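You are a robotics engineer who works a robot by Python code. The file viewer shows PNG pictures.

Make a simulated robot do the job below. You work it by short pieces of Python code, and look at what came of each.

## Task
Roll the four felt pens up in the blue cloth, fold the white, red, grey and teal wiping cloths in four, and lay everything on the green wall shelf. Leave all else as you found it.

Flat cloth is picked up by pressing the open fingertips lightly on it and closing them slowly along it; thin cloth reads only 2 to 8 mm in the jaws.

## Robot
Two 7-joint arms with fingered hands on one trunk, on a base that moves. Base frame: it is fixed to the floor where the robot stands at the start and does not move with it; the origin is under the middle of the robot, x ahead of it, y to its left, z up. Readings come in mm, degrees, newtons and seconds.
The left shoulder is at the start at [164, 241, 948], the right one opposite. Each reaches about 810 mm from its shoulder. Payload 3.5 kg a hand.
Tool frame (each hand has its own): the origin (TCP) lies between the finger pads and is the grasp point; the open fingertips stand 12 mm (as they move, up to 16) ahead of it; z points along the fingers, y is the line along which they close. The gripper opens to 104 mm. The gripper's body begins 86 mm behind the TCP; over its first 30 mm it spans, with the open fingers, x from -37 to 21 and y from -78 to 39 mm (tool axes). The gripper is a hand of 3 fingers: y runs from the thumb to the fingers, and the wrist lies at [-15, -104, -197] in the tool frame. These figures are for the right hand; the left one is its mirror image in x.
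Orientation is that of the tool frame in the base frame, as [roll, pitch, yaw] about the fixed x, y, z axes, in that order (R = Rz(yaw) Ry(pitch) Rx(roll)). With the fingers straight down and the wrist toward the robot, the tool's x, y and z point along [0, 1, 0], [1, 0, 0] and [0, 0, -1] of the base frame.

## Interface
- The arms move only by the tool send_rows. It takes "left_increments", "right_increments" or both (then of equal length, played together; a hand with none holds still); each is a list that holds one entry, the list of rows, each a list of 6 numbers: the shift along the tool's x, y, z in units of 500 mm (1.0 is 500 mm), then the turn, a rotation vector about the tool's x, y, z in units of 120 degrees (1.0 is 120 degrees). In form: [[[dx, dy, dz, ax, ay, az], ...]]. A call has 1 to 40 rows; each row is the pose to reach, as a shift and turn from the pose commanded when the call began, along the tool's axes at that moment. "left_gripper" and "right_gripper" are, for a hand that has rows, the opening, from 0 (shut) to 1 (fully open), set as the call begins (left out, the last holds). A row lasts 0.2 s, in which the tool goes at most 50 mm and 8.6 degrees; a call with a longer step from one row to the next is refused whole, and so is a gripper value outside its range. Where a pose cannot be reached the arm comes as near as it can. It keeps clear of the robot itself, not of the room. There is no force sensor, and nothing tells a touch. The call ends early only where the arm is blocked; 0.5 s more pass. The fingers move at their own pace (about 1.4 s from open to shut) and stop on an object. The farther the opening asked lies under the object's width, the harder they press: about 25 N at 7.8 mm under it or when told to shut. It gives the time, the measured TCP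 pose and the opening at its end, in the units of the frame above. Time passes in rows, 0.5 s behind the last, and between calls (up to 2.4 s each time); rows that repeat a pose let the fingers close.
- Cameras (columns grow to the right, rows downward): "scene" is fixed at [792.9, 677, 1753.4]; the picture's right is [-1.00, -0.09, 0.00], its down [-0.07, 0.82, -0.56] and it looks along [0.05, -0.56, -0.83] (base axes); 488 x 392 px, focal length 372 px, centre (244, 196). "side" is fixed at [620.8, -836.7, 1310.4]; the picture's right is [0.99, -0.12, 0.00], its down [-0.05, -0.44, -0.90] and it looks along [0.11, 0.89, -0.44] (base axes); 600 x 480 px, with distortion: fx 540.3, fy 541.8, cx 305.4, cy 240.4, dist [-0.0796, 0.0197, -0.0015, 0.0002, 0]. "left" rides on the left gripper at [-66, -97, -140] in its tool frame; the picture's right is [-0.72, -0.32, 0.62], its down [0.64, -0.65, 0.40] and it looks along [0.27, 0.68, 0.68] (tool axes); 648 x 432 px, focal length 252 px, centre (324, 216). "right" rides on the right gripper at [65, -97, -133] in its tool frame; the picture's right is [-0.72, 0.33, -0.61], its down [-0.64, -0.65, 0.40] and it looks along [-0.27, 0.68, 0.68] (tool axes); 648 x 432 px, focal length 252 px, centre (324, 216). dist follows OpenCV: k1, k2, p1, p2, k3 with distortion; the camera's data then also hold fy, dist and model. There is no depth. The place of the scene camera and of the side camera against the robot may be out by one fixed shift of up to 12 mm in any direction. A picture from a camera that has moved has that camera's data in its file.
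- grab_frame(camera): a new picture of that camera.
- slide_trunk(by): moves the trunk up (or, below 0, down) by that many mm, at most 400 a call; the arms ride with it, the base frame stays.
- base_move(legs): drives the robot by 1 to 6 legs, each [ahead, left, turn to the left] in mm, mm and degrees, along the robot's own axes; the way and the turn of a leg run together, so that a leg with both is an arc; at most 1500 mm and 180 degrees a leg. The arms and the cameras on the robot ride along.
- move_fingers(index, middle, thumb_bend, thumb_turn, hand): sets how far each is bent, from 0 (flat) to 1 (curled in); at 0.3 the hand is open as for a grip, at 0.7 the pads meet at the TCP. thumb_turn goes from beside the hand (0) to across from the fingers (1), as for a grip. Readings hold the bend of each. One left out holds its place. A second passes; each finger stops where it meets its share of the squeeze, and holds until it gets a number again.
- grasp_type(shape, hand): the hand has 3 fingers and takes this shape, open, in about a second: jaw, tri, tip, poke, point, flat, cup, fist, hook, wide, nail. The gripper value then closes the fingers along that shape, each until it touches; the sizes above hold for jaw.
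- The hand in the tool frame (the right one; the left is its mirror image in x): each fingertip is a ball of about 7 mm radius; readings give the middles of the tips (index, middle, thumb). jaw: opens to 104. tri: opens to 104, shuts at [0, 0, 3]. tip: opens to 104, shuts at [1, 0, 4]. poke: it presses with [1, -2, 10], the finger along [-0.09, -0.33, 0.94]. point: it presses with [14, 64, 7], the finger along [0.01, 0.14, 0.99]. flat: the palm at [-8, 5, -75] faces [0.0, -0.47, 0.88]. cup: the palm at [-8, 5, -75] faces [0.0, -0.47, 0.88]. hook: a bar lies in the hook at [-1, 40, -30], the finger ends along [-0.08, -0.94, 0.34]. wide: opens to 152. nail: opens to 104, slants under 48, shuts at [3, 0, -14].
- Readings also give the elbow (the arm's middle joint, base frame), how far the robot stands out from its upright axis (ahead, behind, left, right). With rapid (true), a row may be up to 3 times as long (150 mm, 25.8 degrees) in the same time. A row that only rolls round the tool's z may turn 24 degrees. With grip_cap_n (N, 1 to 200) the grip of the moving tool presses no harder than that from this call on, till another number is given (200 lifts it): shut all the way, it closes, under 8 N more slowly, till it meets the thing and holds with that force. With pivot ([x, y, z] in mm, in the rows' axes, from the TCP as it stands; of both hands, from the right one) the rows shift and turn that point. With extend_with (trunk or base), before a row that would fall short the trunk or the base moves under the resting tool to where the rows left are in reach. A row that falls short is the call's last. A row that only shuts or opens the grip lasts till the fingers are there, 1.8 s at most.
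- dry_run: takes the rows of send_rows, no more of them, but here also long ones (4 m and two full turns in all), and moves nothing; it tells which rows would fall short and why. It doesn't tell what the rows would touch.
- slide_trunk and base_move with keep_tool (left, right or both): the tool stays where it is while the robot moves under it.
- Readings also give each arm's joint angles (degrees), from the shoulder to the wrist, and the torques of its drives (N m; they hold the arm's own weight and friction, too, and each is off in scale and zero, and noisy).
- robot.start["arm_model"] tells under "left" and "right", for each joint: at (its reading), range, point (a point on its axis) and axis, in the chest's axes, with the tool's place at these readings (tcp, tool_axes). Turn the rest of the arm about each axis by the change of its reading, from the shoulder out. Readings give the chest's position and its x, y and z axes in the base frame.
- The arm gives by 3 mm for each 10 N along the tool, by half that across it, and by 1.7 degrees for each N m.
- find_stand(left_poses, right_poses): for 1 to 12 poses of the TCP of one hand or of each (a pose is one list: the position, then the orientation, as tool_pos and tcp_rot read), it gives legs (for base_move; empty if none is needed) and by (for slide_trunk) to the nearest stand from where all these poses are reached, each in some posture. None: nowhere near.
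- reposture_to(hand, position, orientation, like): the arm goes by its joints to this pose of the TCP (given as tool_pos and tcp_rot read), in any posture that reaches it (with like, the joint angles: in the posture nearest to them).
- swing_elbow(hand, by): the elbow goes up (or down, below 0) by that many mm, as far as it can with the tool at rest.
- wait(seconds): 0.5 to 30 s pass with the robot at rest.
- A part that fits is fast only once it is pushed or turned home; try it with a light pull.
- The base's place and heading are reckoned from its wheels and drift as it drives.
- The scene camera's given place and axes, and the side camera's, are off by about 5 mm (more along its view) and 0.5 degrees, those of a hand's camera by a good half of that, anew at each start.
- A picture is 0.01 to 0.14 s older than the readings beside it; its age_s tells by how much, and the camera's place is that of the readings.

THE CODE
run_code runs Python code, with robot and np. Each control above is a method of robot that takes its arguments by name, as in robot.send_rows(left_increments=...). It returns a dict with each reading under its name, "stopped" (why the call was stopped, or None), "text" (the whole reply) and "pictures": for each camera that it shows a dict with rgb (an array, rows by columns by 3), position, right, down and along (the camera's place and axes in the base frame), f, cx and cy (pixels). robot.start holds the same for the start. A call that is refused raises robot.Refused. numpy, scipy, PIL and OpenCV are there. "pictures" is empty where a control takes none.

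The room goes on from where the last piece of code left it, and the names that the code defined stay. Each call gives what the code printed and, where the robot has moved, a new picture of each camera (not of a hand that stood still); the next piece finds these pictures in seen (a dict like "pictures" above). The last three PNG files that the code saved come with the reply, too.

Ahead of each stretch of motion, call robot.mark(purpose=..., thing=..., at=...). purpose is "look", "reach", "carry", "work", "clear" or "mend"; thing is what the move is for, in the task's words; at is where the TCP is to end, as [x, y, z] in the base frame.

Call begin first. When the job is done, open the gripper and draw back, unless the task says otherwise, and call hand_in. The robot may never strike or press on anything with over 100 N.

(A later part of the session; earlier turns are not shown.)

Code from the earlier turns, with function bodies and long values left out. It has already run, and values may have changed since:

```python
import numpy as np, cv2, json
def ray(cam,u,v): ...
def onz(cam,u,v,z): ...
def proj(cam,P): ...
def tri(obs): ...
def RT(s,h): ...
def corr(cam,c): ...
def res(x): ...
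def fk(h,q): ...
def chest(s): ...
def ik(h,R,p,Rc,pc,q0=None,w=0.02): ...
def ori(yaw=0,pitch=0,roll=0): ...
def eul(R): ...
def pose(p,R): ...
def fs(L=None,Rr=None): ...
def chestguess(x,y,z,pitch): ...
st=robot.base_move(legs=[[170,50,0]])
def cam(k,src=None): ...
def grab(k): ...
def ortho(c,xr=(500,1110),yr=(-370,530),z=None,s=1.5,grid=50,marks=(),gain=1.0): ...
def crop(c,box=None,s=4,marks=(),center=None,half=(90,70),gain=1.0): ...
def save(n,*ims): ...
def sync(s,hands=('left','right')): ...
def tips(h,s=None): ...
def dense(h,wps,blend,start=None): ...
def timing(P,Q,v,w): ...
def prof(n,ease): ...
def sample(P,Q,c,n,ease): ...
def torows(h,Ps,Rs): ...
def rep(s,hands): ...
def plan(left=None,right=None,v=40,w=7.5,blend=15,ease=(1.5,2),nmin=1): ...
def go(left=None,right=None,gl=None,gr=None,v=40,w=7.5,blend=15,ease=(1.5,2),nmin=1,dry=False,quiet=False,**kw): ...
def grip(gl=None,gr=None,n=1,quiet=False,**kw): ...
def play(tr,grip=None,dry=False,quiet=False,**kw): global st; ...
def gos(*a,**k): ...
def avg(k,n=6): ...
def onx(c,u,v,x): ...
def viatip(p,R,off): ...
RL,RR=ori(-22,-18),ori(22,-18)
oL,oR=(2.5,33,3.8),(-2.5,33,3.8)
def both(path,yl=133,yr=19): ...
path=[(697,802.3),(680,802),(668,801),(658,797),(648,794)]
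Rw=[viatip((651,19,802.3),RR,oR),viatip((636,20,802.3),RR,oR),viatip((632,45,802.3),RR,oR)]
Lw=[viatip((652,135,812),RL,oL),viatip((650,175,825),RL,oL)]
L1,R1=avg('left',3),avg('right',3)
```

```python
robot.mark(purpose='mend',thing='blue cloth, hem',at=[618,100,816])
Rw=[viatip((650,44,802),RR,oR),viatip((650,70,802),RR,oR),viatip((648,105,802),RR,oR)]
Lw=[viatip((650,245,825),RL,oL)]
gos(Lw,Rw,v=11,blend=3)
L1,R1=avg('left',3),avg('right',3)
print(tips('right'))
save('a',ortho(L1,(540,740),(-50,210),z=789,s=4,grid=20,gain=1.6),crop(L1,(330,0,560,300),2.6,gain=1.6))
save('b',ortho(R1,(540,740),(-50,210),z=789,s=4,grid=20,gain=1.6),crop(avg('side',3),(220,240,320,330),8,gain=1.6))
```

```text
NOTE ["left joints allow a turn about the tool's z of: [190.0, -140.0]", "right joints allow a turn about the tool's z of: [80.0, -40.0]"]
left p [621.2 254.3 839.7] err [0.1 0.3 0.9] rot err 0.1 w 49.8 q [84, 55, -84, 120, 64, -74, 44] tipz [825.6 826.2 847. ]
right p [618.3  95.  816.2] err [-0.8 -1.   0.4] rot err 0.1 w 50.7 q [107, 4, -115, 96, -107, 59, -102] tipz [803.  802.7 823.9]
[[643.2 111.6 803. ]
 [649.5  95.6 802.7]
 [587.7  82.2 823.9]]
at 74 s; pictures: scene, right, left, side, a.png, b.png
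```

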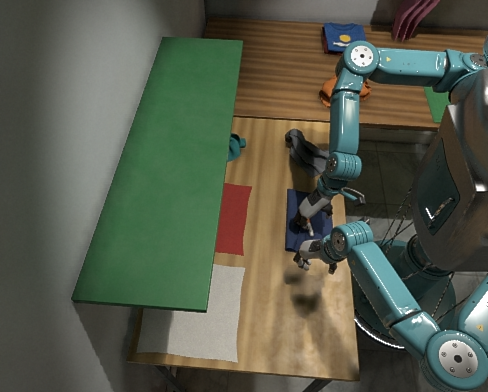

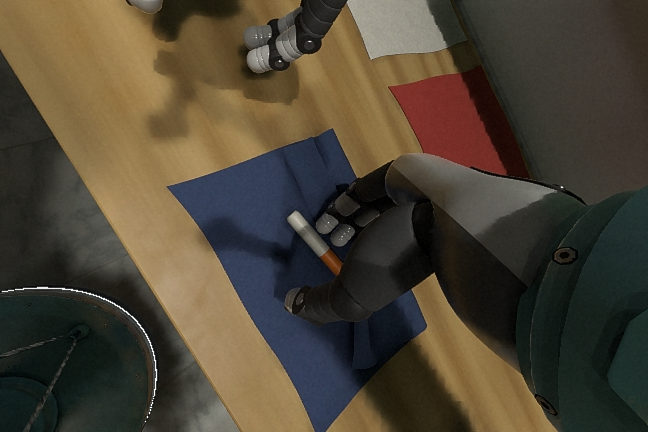

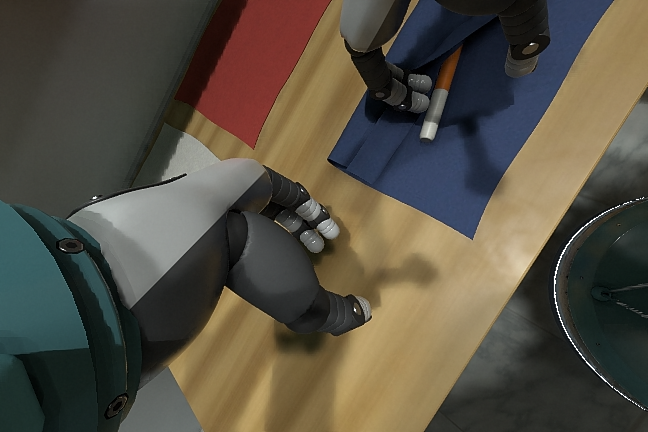

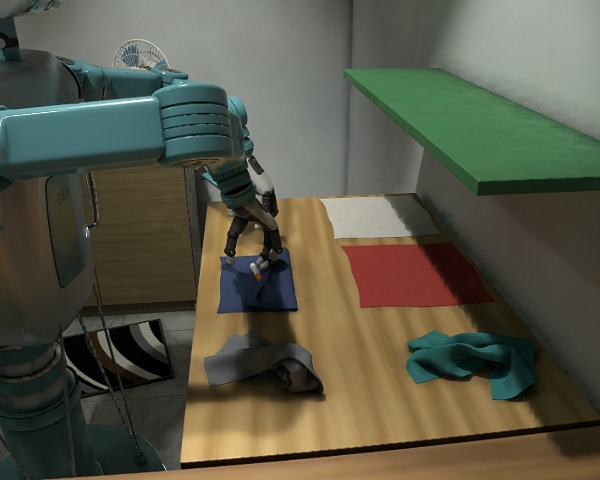

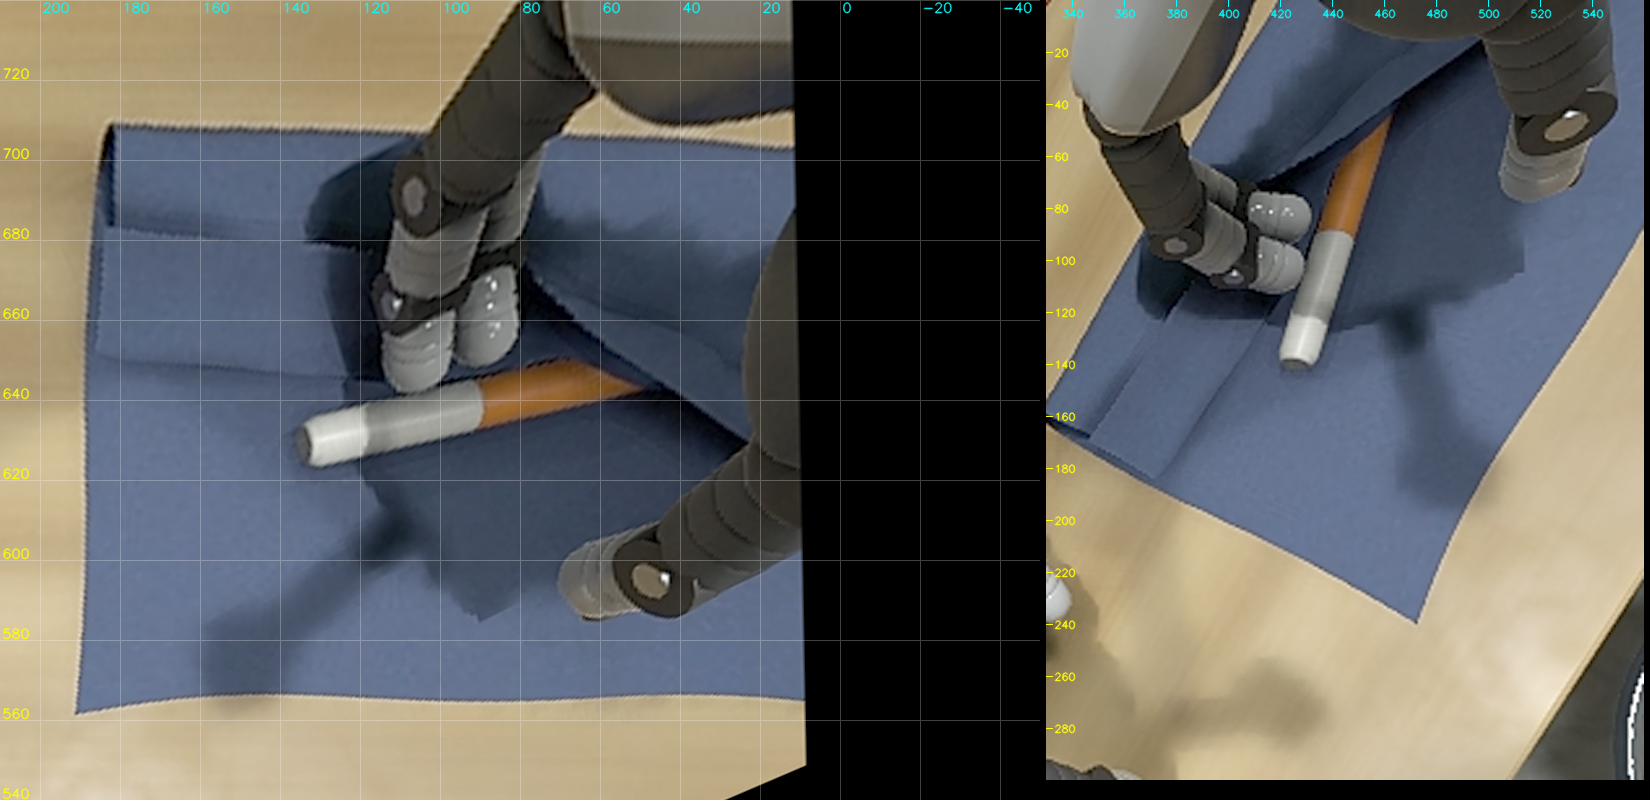

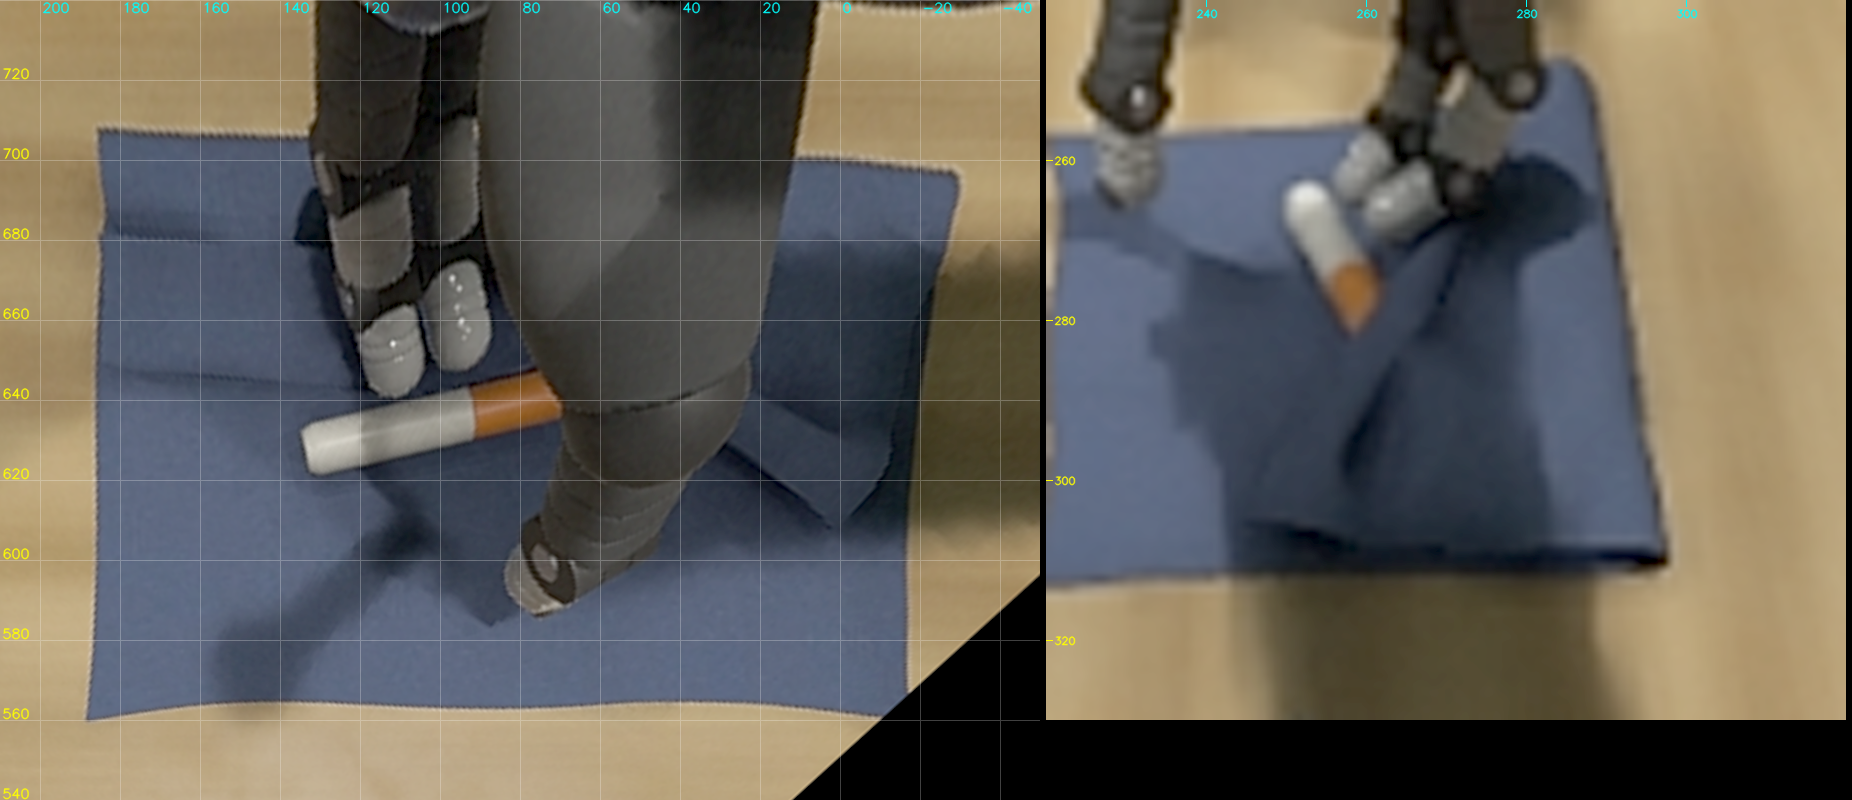

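```python
robot.mark(purpose='mend',thing='blue cloth, hem',at=[640,0,842])
Rw=[viatip((648,103,822),RR,oR),viatip((668,12,828),RR,oR)]
Lw=[viatip((668,170,828),RL,oL)]
gos(Lw,Rw,v=22,blend=5)
L1,R1=avg('left',4),avg('right',4);Sd=avg('side',4)
save('a',ortho(L1,(540,740),(-50,210),z=789,s=4,grid=20,gain=1.6),crop(L1,(300,40,560,340),2.6,gain=1.6))
save('b',ortho(R1,(540,740),(-50,210),z=789,s=4,grid=20,gain=1.6),crop(R1,(90,40,350,340),2.6,gain=1.6))
save('c',crop(Sd,(210,240,320,330),9,gain=1.6),crop(avg('scene',4),(275,180,345,265),10,gain=1.6))
```

```text
NOTE ["left joints allow a turn about the tool's z of: [170.0, -150.0]", "right joints allow a turn about the tool's z of: [130.0, -30.0]"]
left p [639.5 178.7 842.7] err [ 0.4 -0.3  0.9] rot err 0.1 w 49.8 q [86, 41, -85, 114, 63, -78, 52] tipz [828.6 829.2 850. ]
right p [638.3   2.  842.3] err [-0.8 -1.   0.5] rot err 0.1 w 50.7 q [112, 21, -116, 107, -106, 58, -110] tipz [829.1 828.8 850. ]
at 75 s; pictures: scene, right, left, side, a.png, b.png, c.png
```

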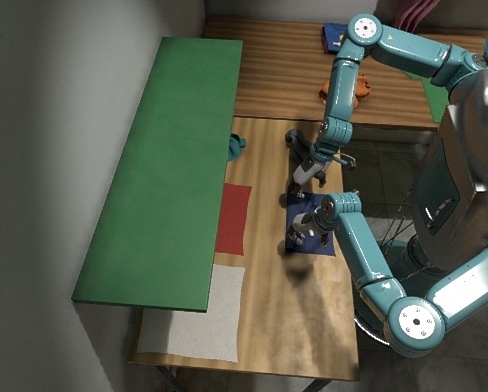

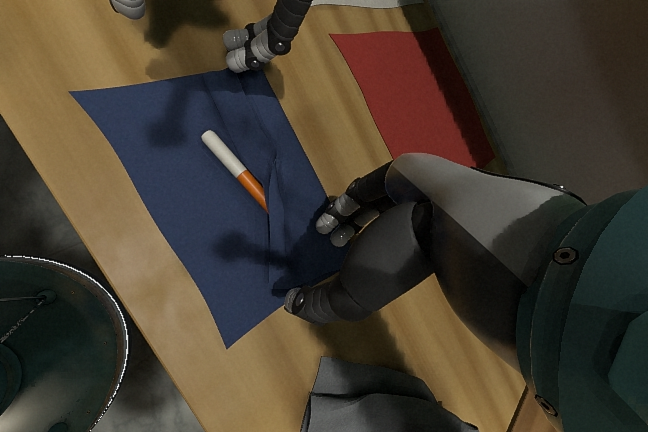

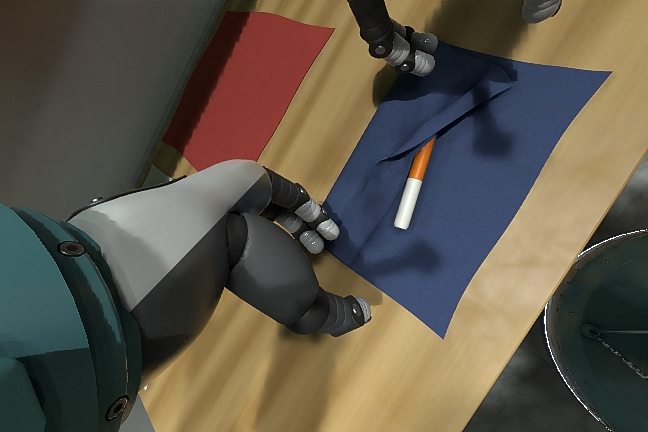

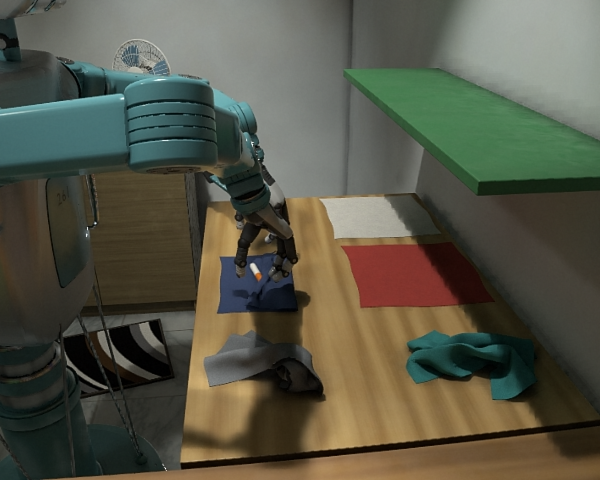

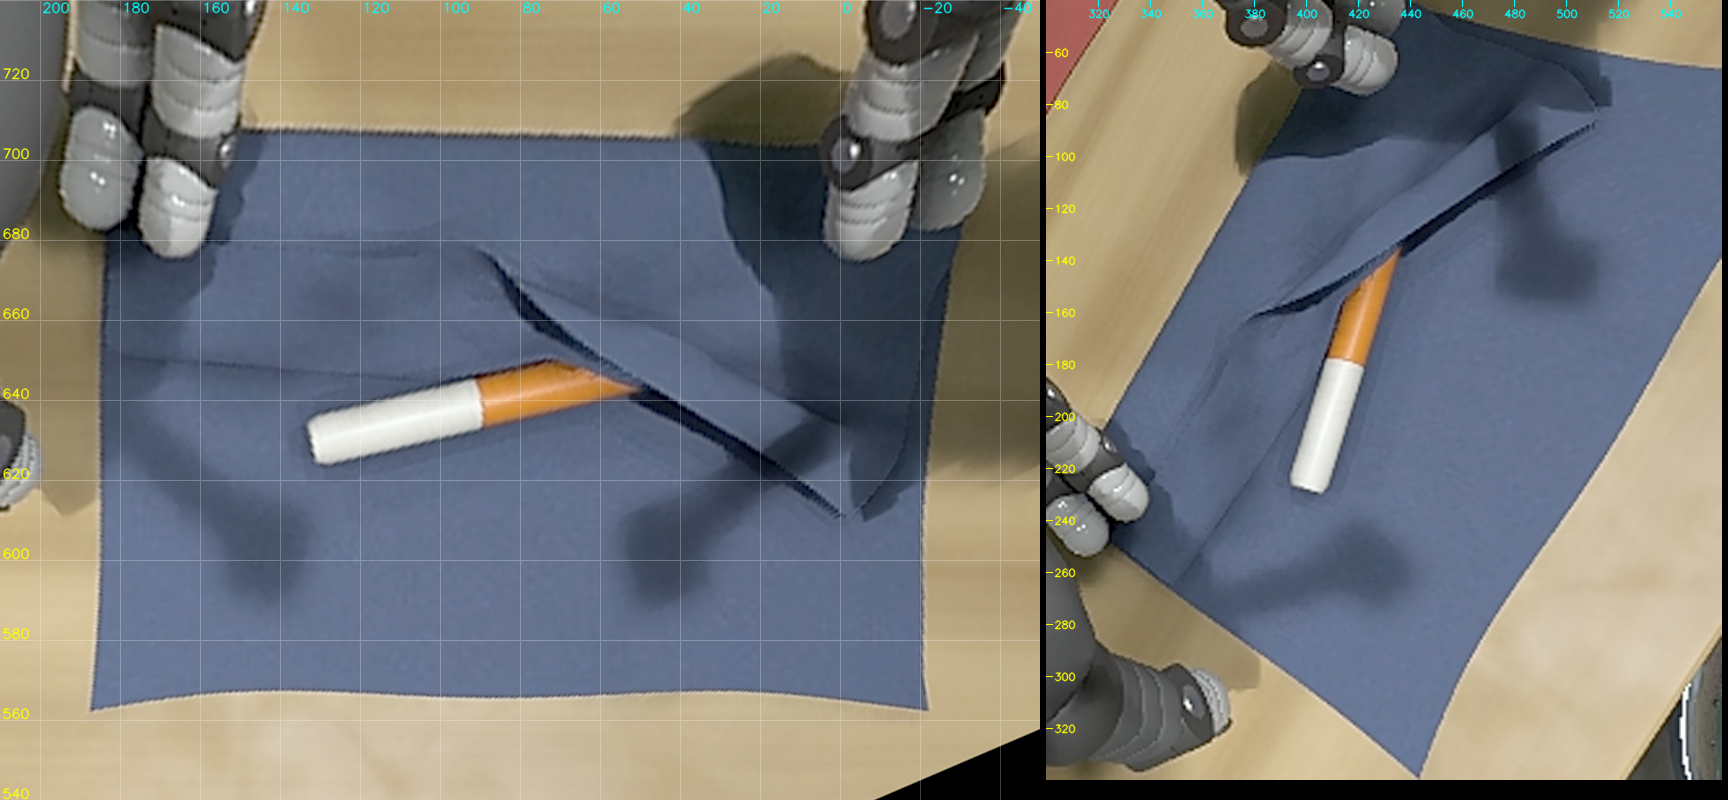

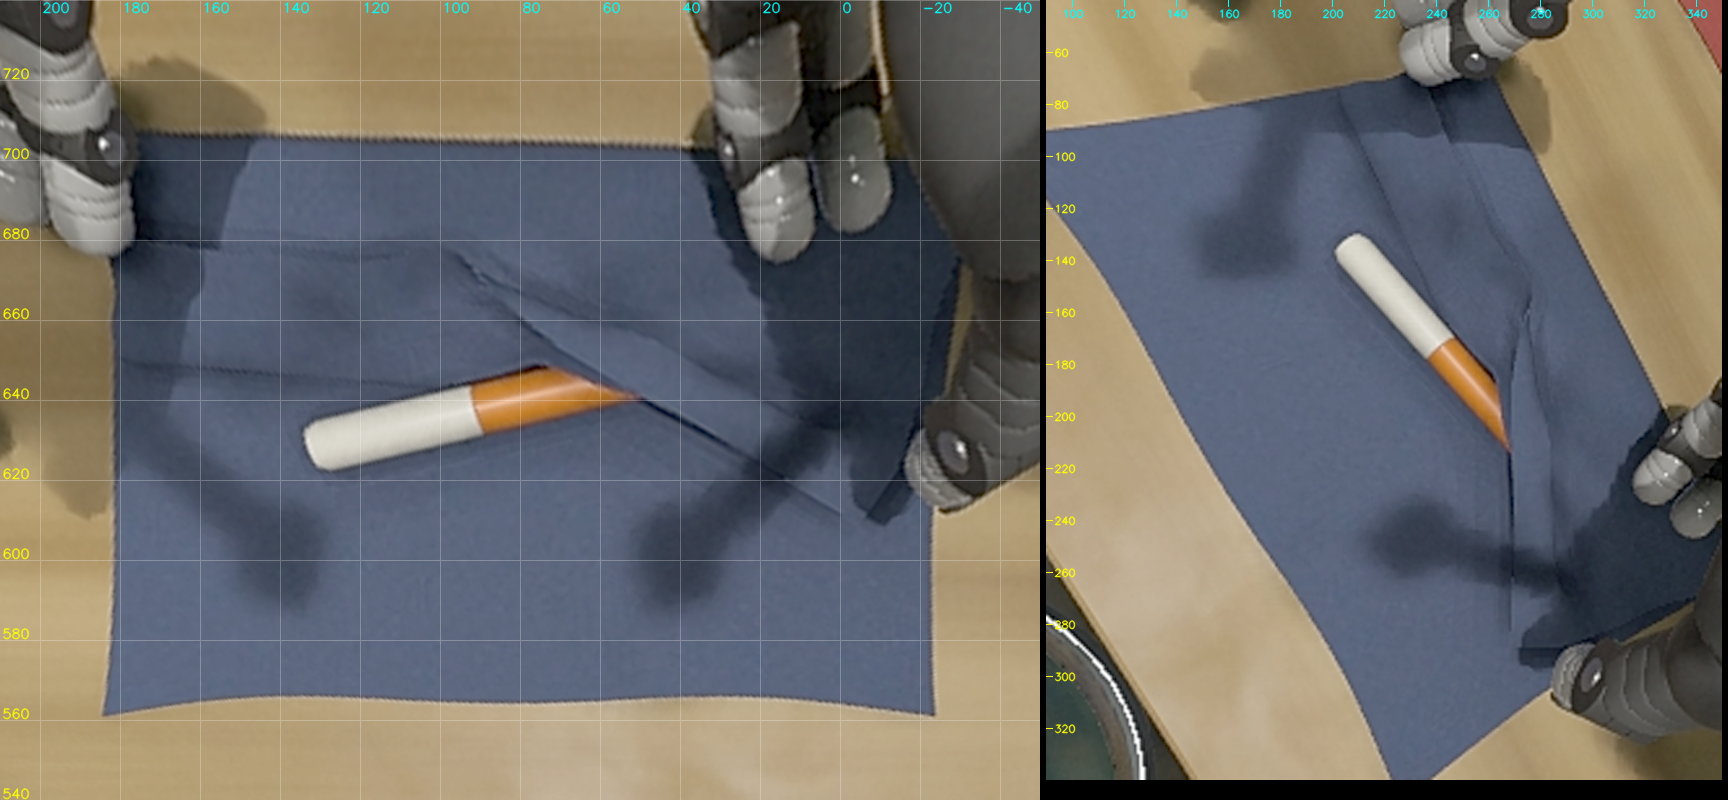

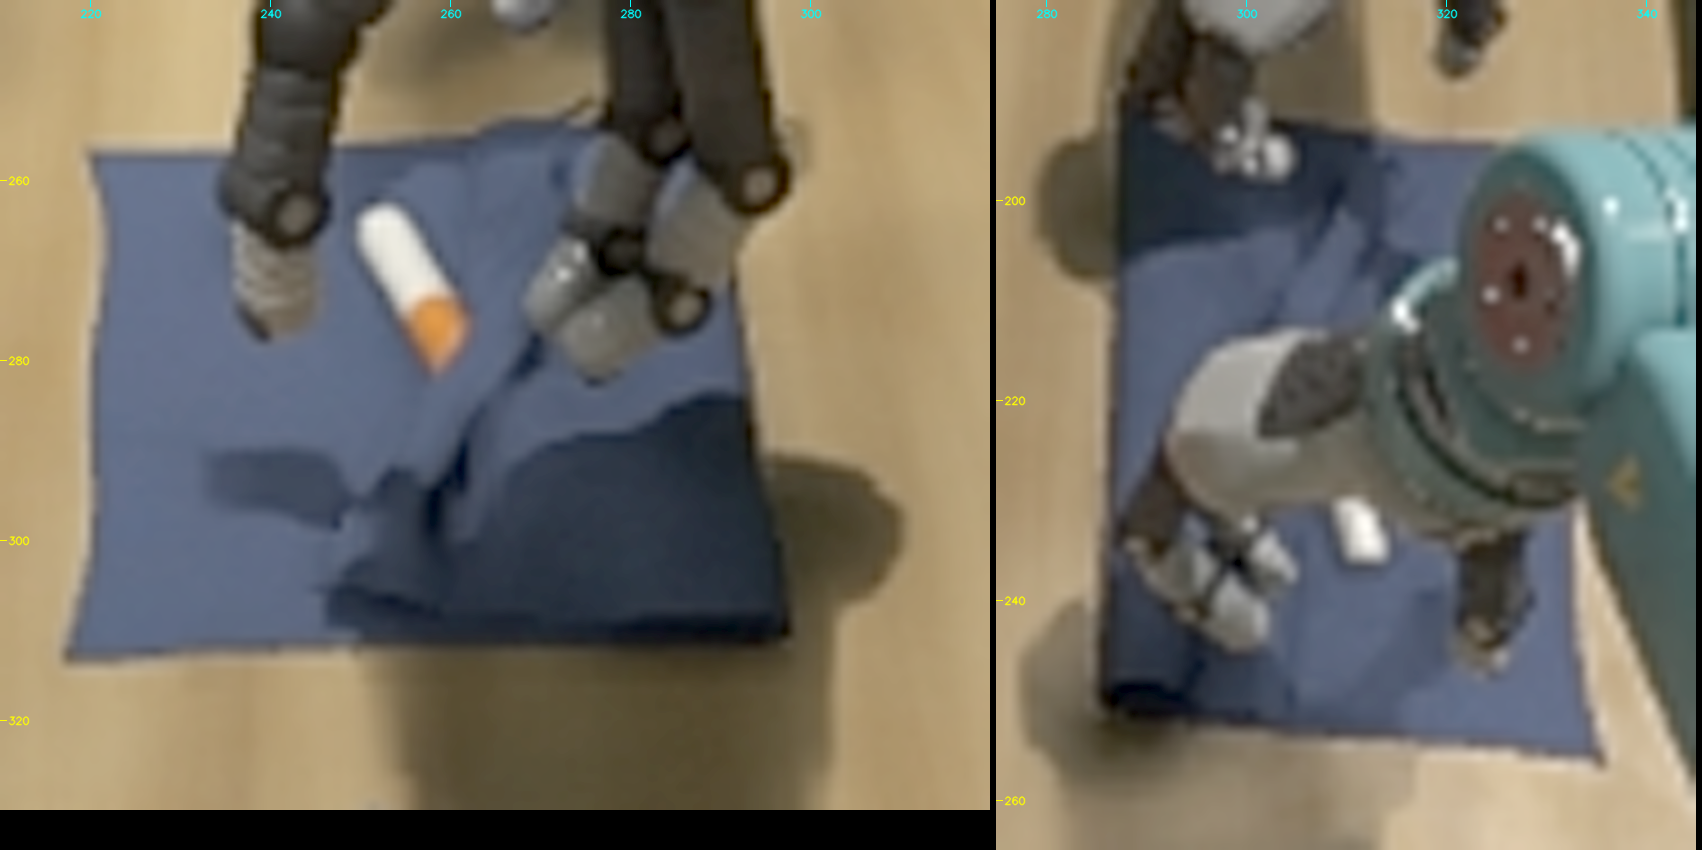

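```python
robot.mark(purpose='mend',thing='blue cloth, right corner of the flap',at=[623,6,794.3])
gos(None,[((624,5,818),ori(-28,0)),((623,6,794.2),ori(-30,0))],gr=22,v=20,blend=5)
R1=grab('right');L1=grab('left')
grip(gr=0,grip_cap_n=20)
print(st['right_fingertips'])
save('a',crop(L1,(400,0,600,160),4,gain=1.6),crop(grab('left'),(400,0,600,160),4,gain=1.6))
save('b',crop(R1,(220,170,400,340),4,gain=1.6),crop(grab('right'),(220,170,400,340),4,gain=1.6))
```

```text
NOTE ["right joints allow a turn about the tool's z of: [30.0, -100.0]"]
right p [622.4   4.8 794.7] err [-0.6 -1.2  0.5] rot err 0.1 w 23.8 q [103, 6, -120, 110, -124, 90, -38] tipz [790.6 790.8 792.7]
NOTE ["right joints allow a turn about the tool's z of: [30.0, -100.0]"]
right p [622.3   4.8 794.9] err [-0.7 -1.2  0.7] rot err 0.1 w 0.0 q [103, 6, -120, 110, -124, 90, -38] tipz [791.7 790.5 791.9]
[[6.1, 5.1, 3.2], [-10.5, 3.5, 4.4], [0.6, -8.9, 3.0]]
at 79 s; pictures: scene, right, side, a.png, b.png
```

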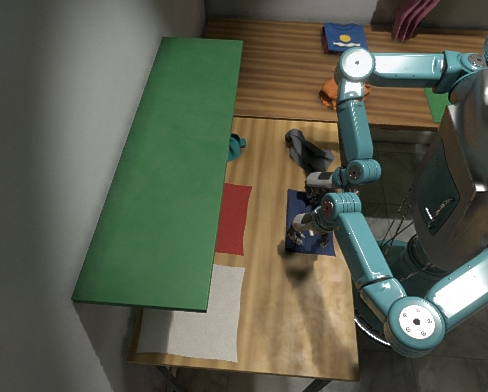

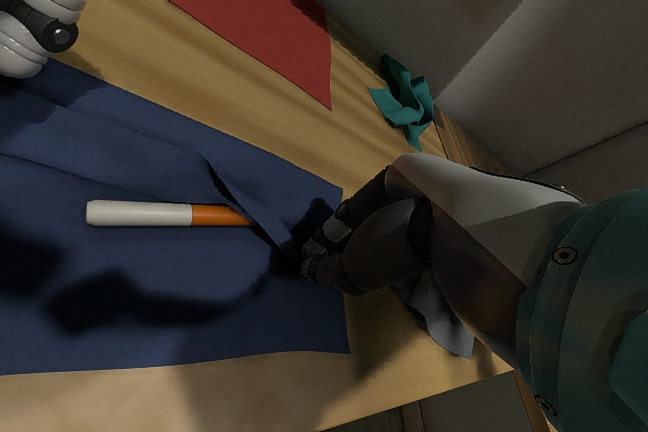

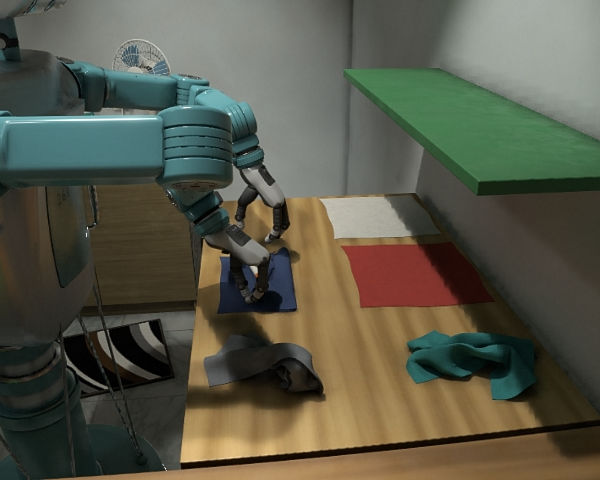

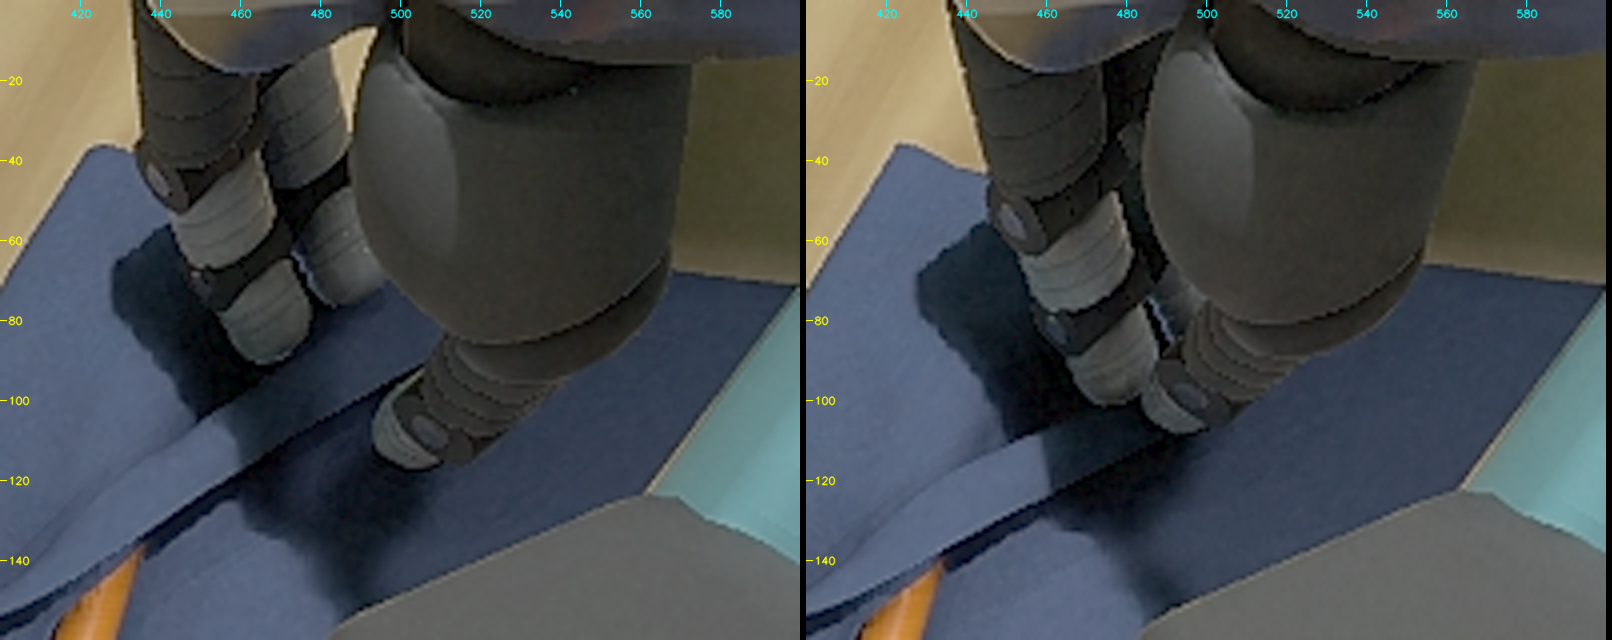

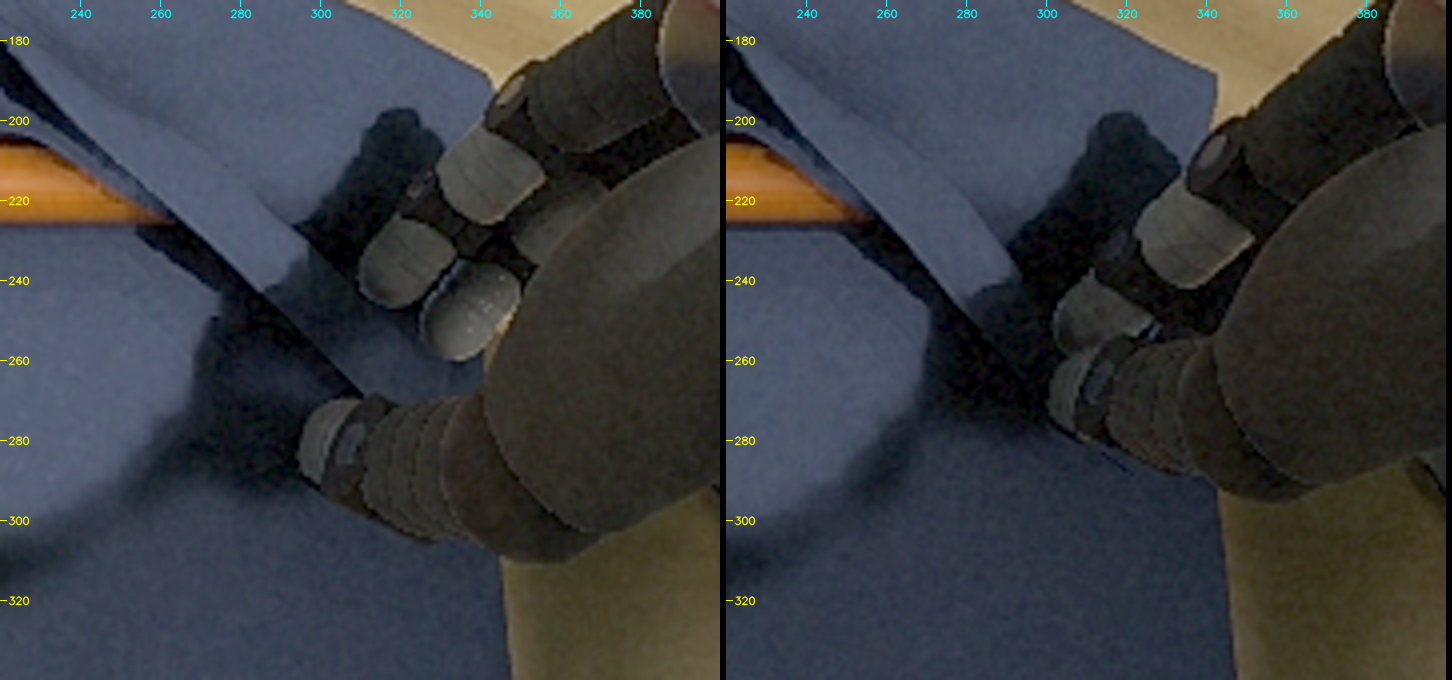

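```python
robot.mark(purpose='mend',thing='blue cloth, flap',at=[680,-12,872])
gos(None,[((626,2,820),ori(-25,0)),((650,-6,855),ori(-12,0)),((680,-12,872),ori(0,0))],v=18,blend=8)
L1,R1=avg('left',3),avg('right',3);Sd=avg('side',3)
save('a',crop(L1,(280,0,648,400),2.4,gain=1.5),crop(R1,(30,30,400,400),2.4,gain=1.5))
save('c',crop(Sd,(200,220,330,330),8,gain=1.6),crop(avg('scene',3),(275,170,345,265),9,gain=1.6))
```

```text
NOTE ["right joints allow a turn about the tool's z of: [290.0, -50.0]"]
right p [679.6 -13.  872. ] err [-0.4 -1.  -0. ] rot err 0.3 w 0.0 q [114, 22, -116, 115, -127, 70, -75] tipz [867.5 869.9 870.3]
at 82 s; pictures: scene, right, side, a.png, c.png
```

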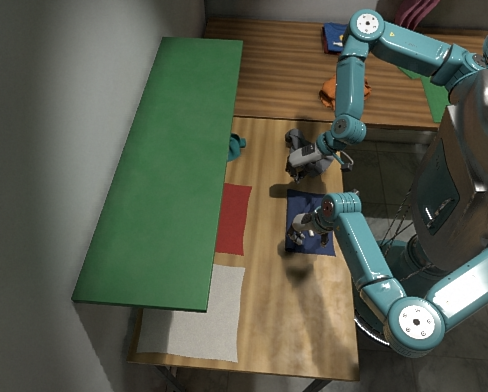

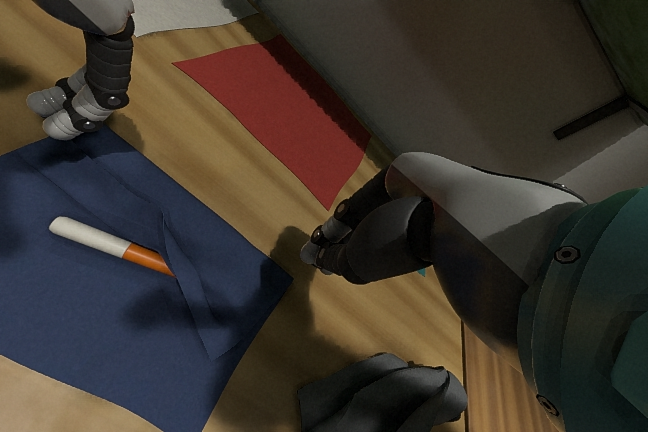

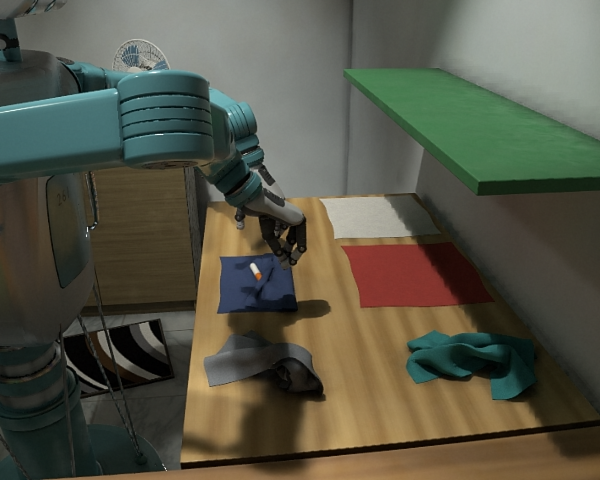

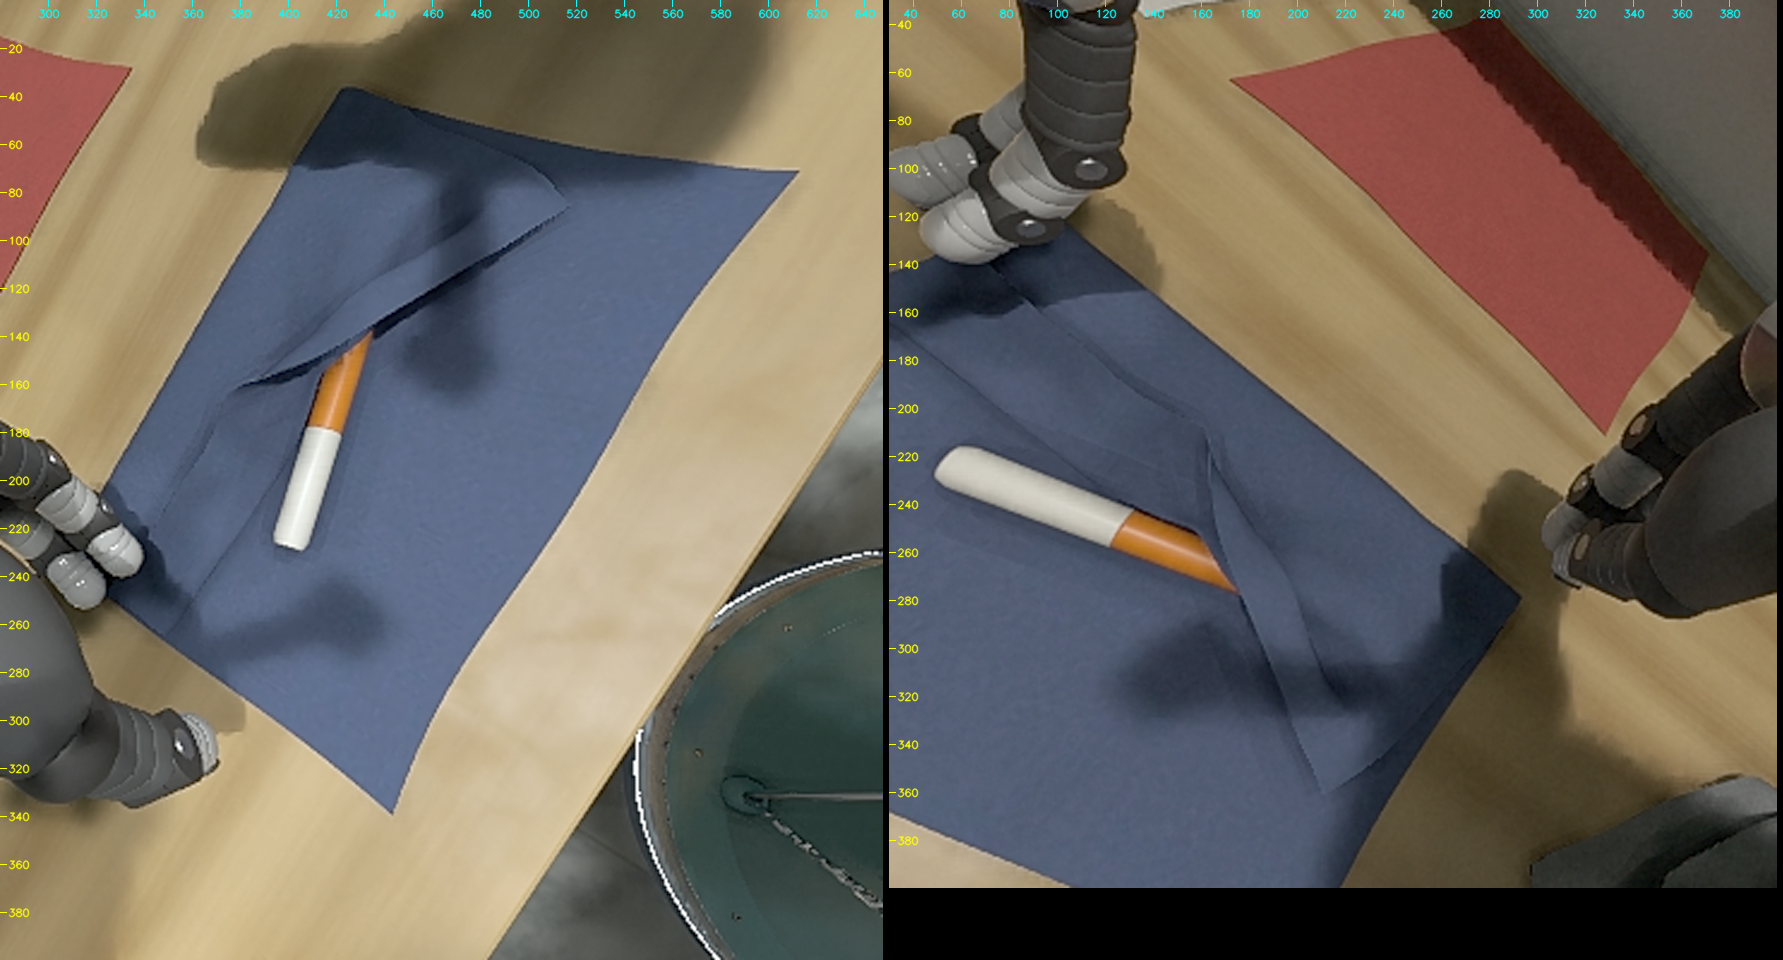

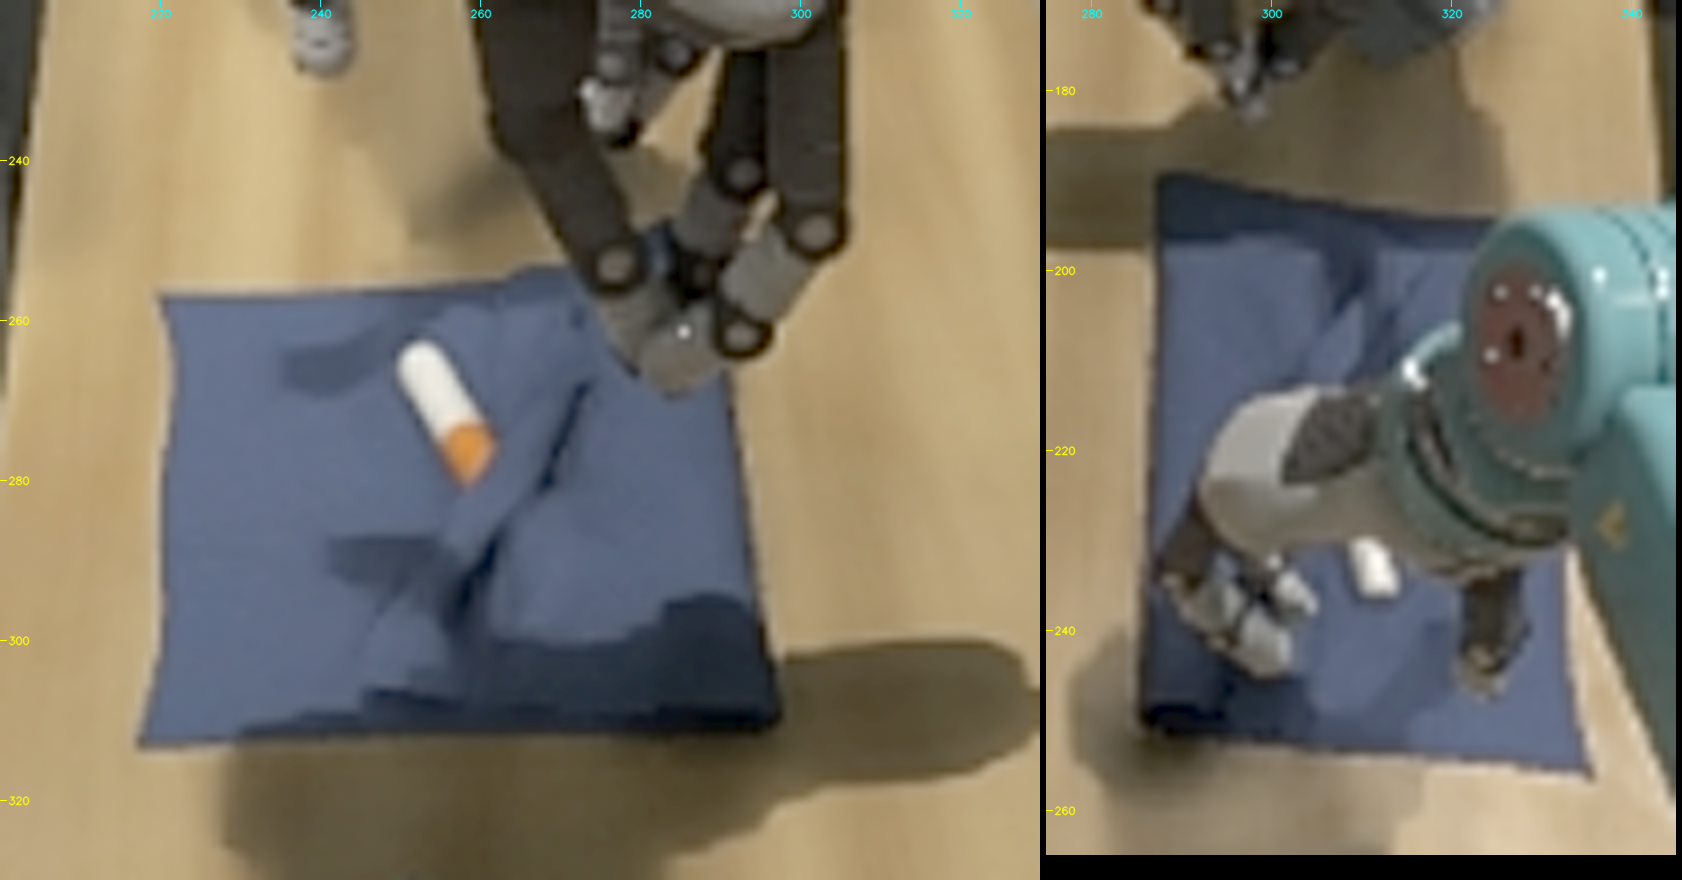

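```python
print(tri([(L1,517,85),(R1,211.5,360.5)]))
save('a',ortho(R1,(580,720),(-50,90),z=785,s=6,grid=10,gain=1.9),ortho(L1,(580,720),(-50,90),z=785,s=6,grid=10,gain=1.9))
```

```text
(array([609.3,  -5.5, 784.6]), [0.2, 0.2])
at 82 s; pictures: a.png
```

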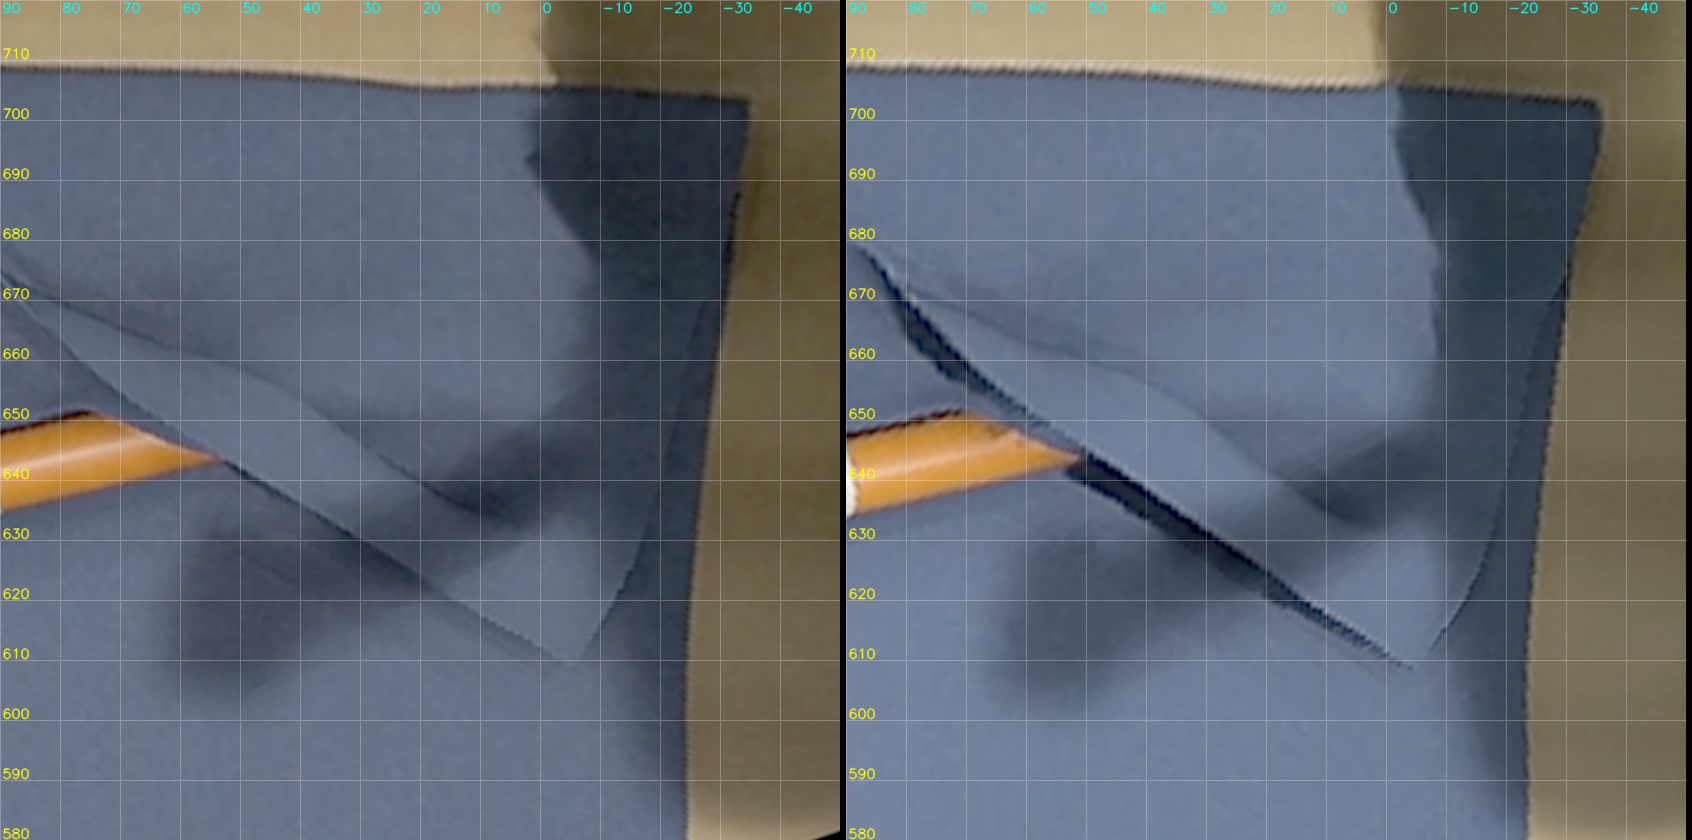

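```python
robot.mark(purpose='mend',thing='blue cloth, right corner of the flap',at=[632,-6,791])
gos(None,[((634,-6,815),ori(-8,0)),((632.5,-5.5,790.8),ori(-8,0))],gr=19,v=20,blend=5,ease=(1.5,3))
print(tips('right'))
a=crop(grab('left'),(400,0,600,160),3,gain=1.6)
grip(gr=0,grip_cap_n=25)
print(st['right_fingertips'])
b=crop(grab('left'),(400,0,600,160),3,gain=1.6)
go(None,[((636,-6,816),ori(-6,0))],v=12)
print(st['right_fingertips'])
save('a',a,b,crop(grab('left'),(400,0,600,160),3,gain=1.6))
save('b',crop(grab('right'),(180,150,400,360),4,gain=1.8),crop(avg('side',3),(200,230,330,330),8,gain=1.8))
```

```text
NOTE ["right joints allow a turn about the tool's z of: [280.0, -80.0]"]
right p [632.2  -5.8 792.3] err [-0.3 -0.3  1.5] rot err 0.3 w 19.6 q [103, 16, -121, 117, -138, 80, -57] tipz [788.7 787.7 789.1]
[[648.5  -2.2 788.7]
 [645.8 -19.2 787.7]
 [615.3  -3.7 789.1]]
NOTE ["right joints allow a turn about the tool's z of: [280.0, -80.0]"]
right p [632.1  -5.7 792.4] err [-0.4 -0.2  1.6] rot err 0.4 w 9.2 q [103, 16, -121, 117, -138, 80, -57] tipz [788.9 788.5 789.6]
[[5.6, 11.7, 3.5], [-11.7, 9.8, 3.8], [0.3, -12.4, 2.8]]
NOTE ["right joints allow a turn about the tool's z of: [280.0, -70.0]"]
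right p [635.5  -6.3 816.6] err [-0.5 -0.3  0.6] rot err 0.4 w 0.0 q [106, 18, -119, 119, -135, 79, -60] tipz [813.2 812.  812.7]
[[6.3, -1.1, 3.4], [-9.8, 2.4, 4.5], [-0.8, -4.9, 3.9]]
at 87 s; pictures: scene, right, side, a.png, b.png
```

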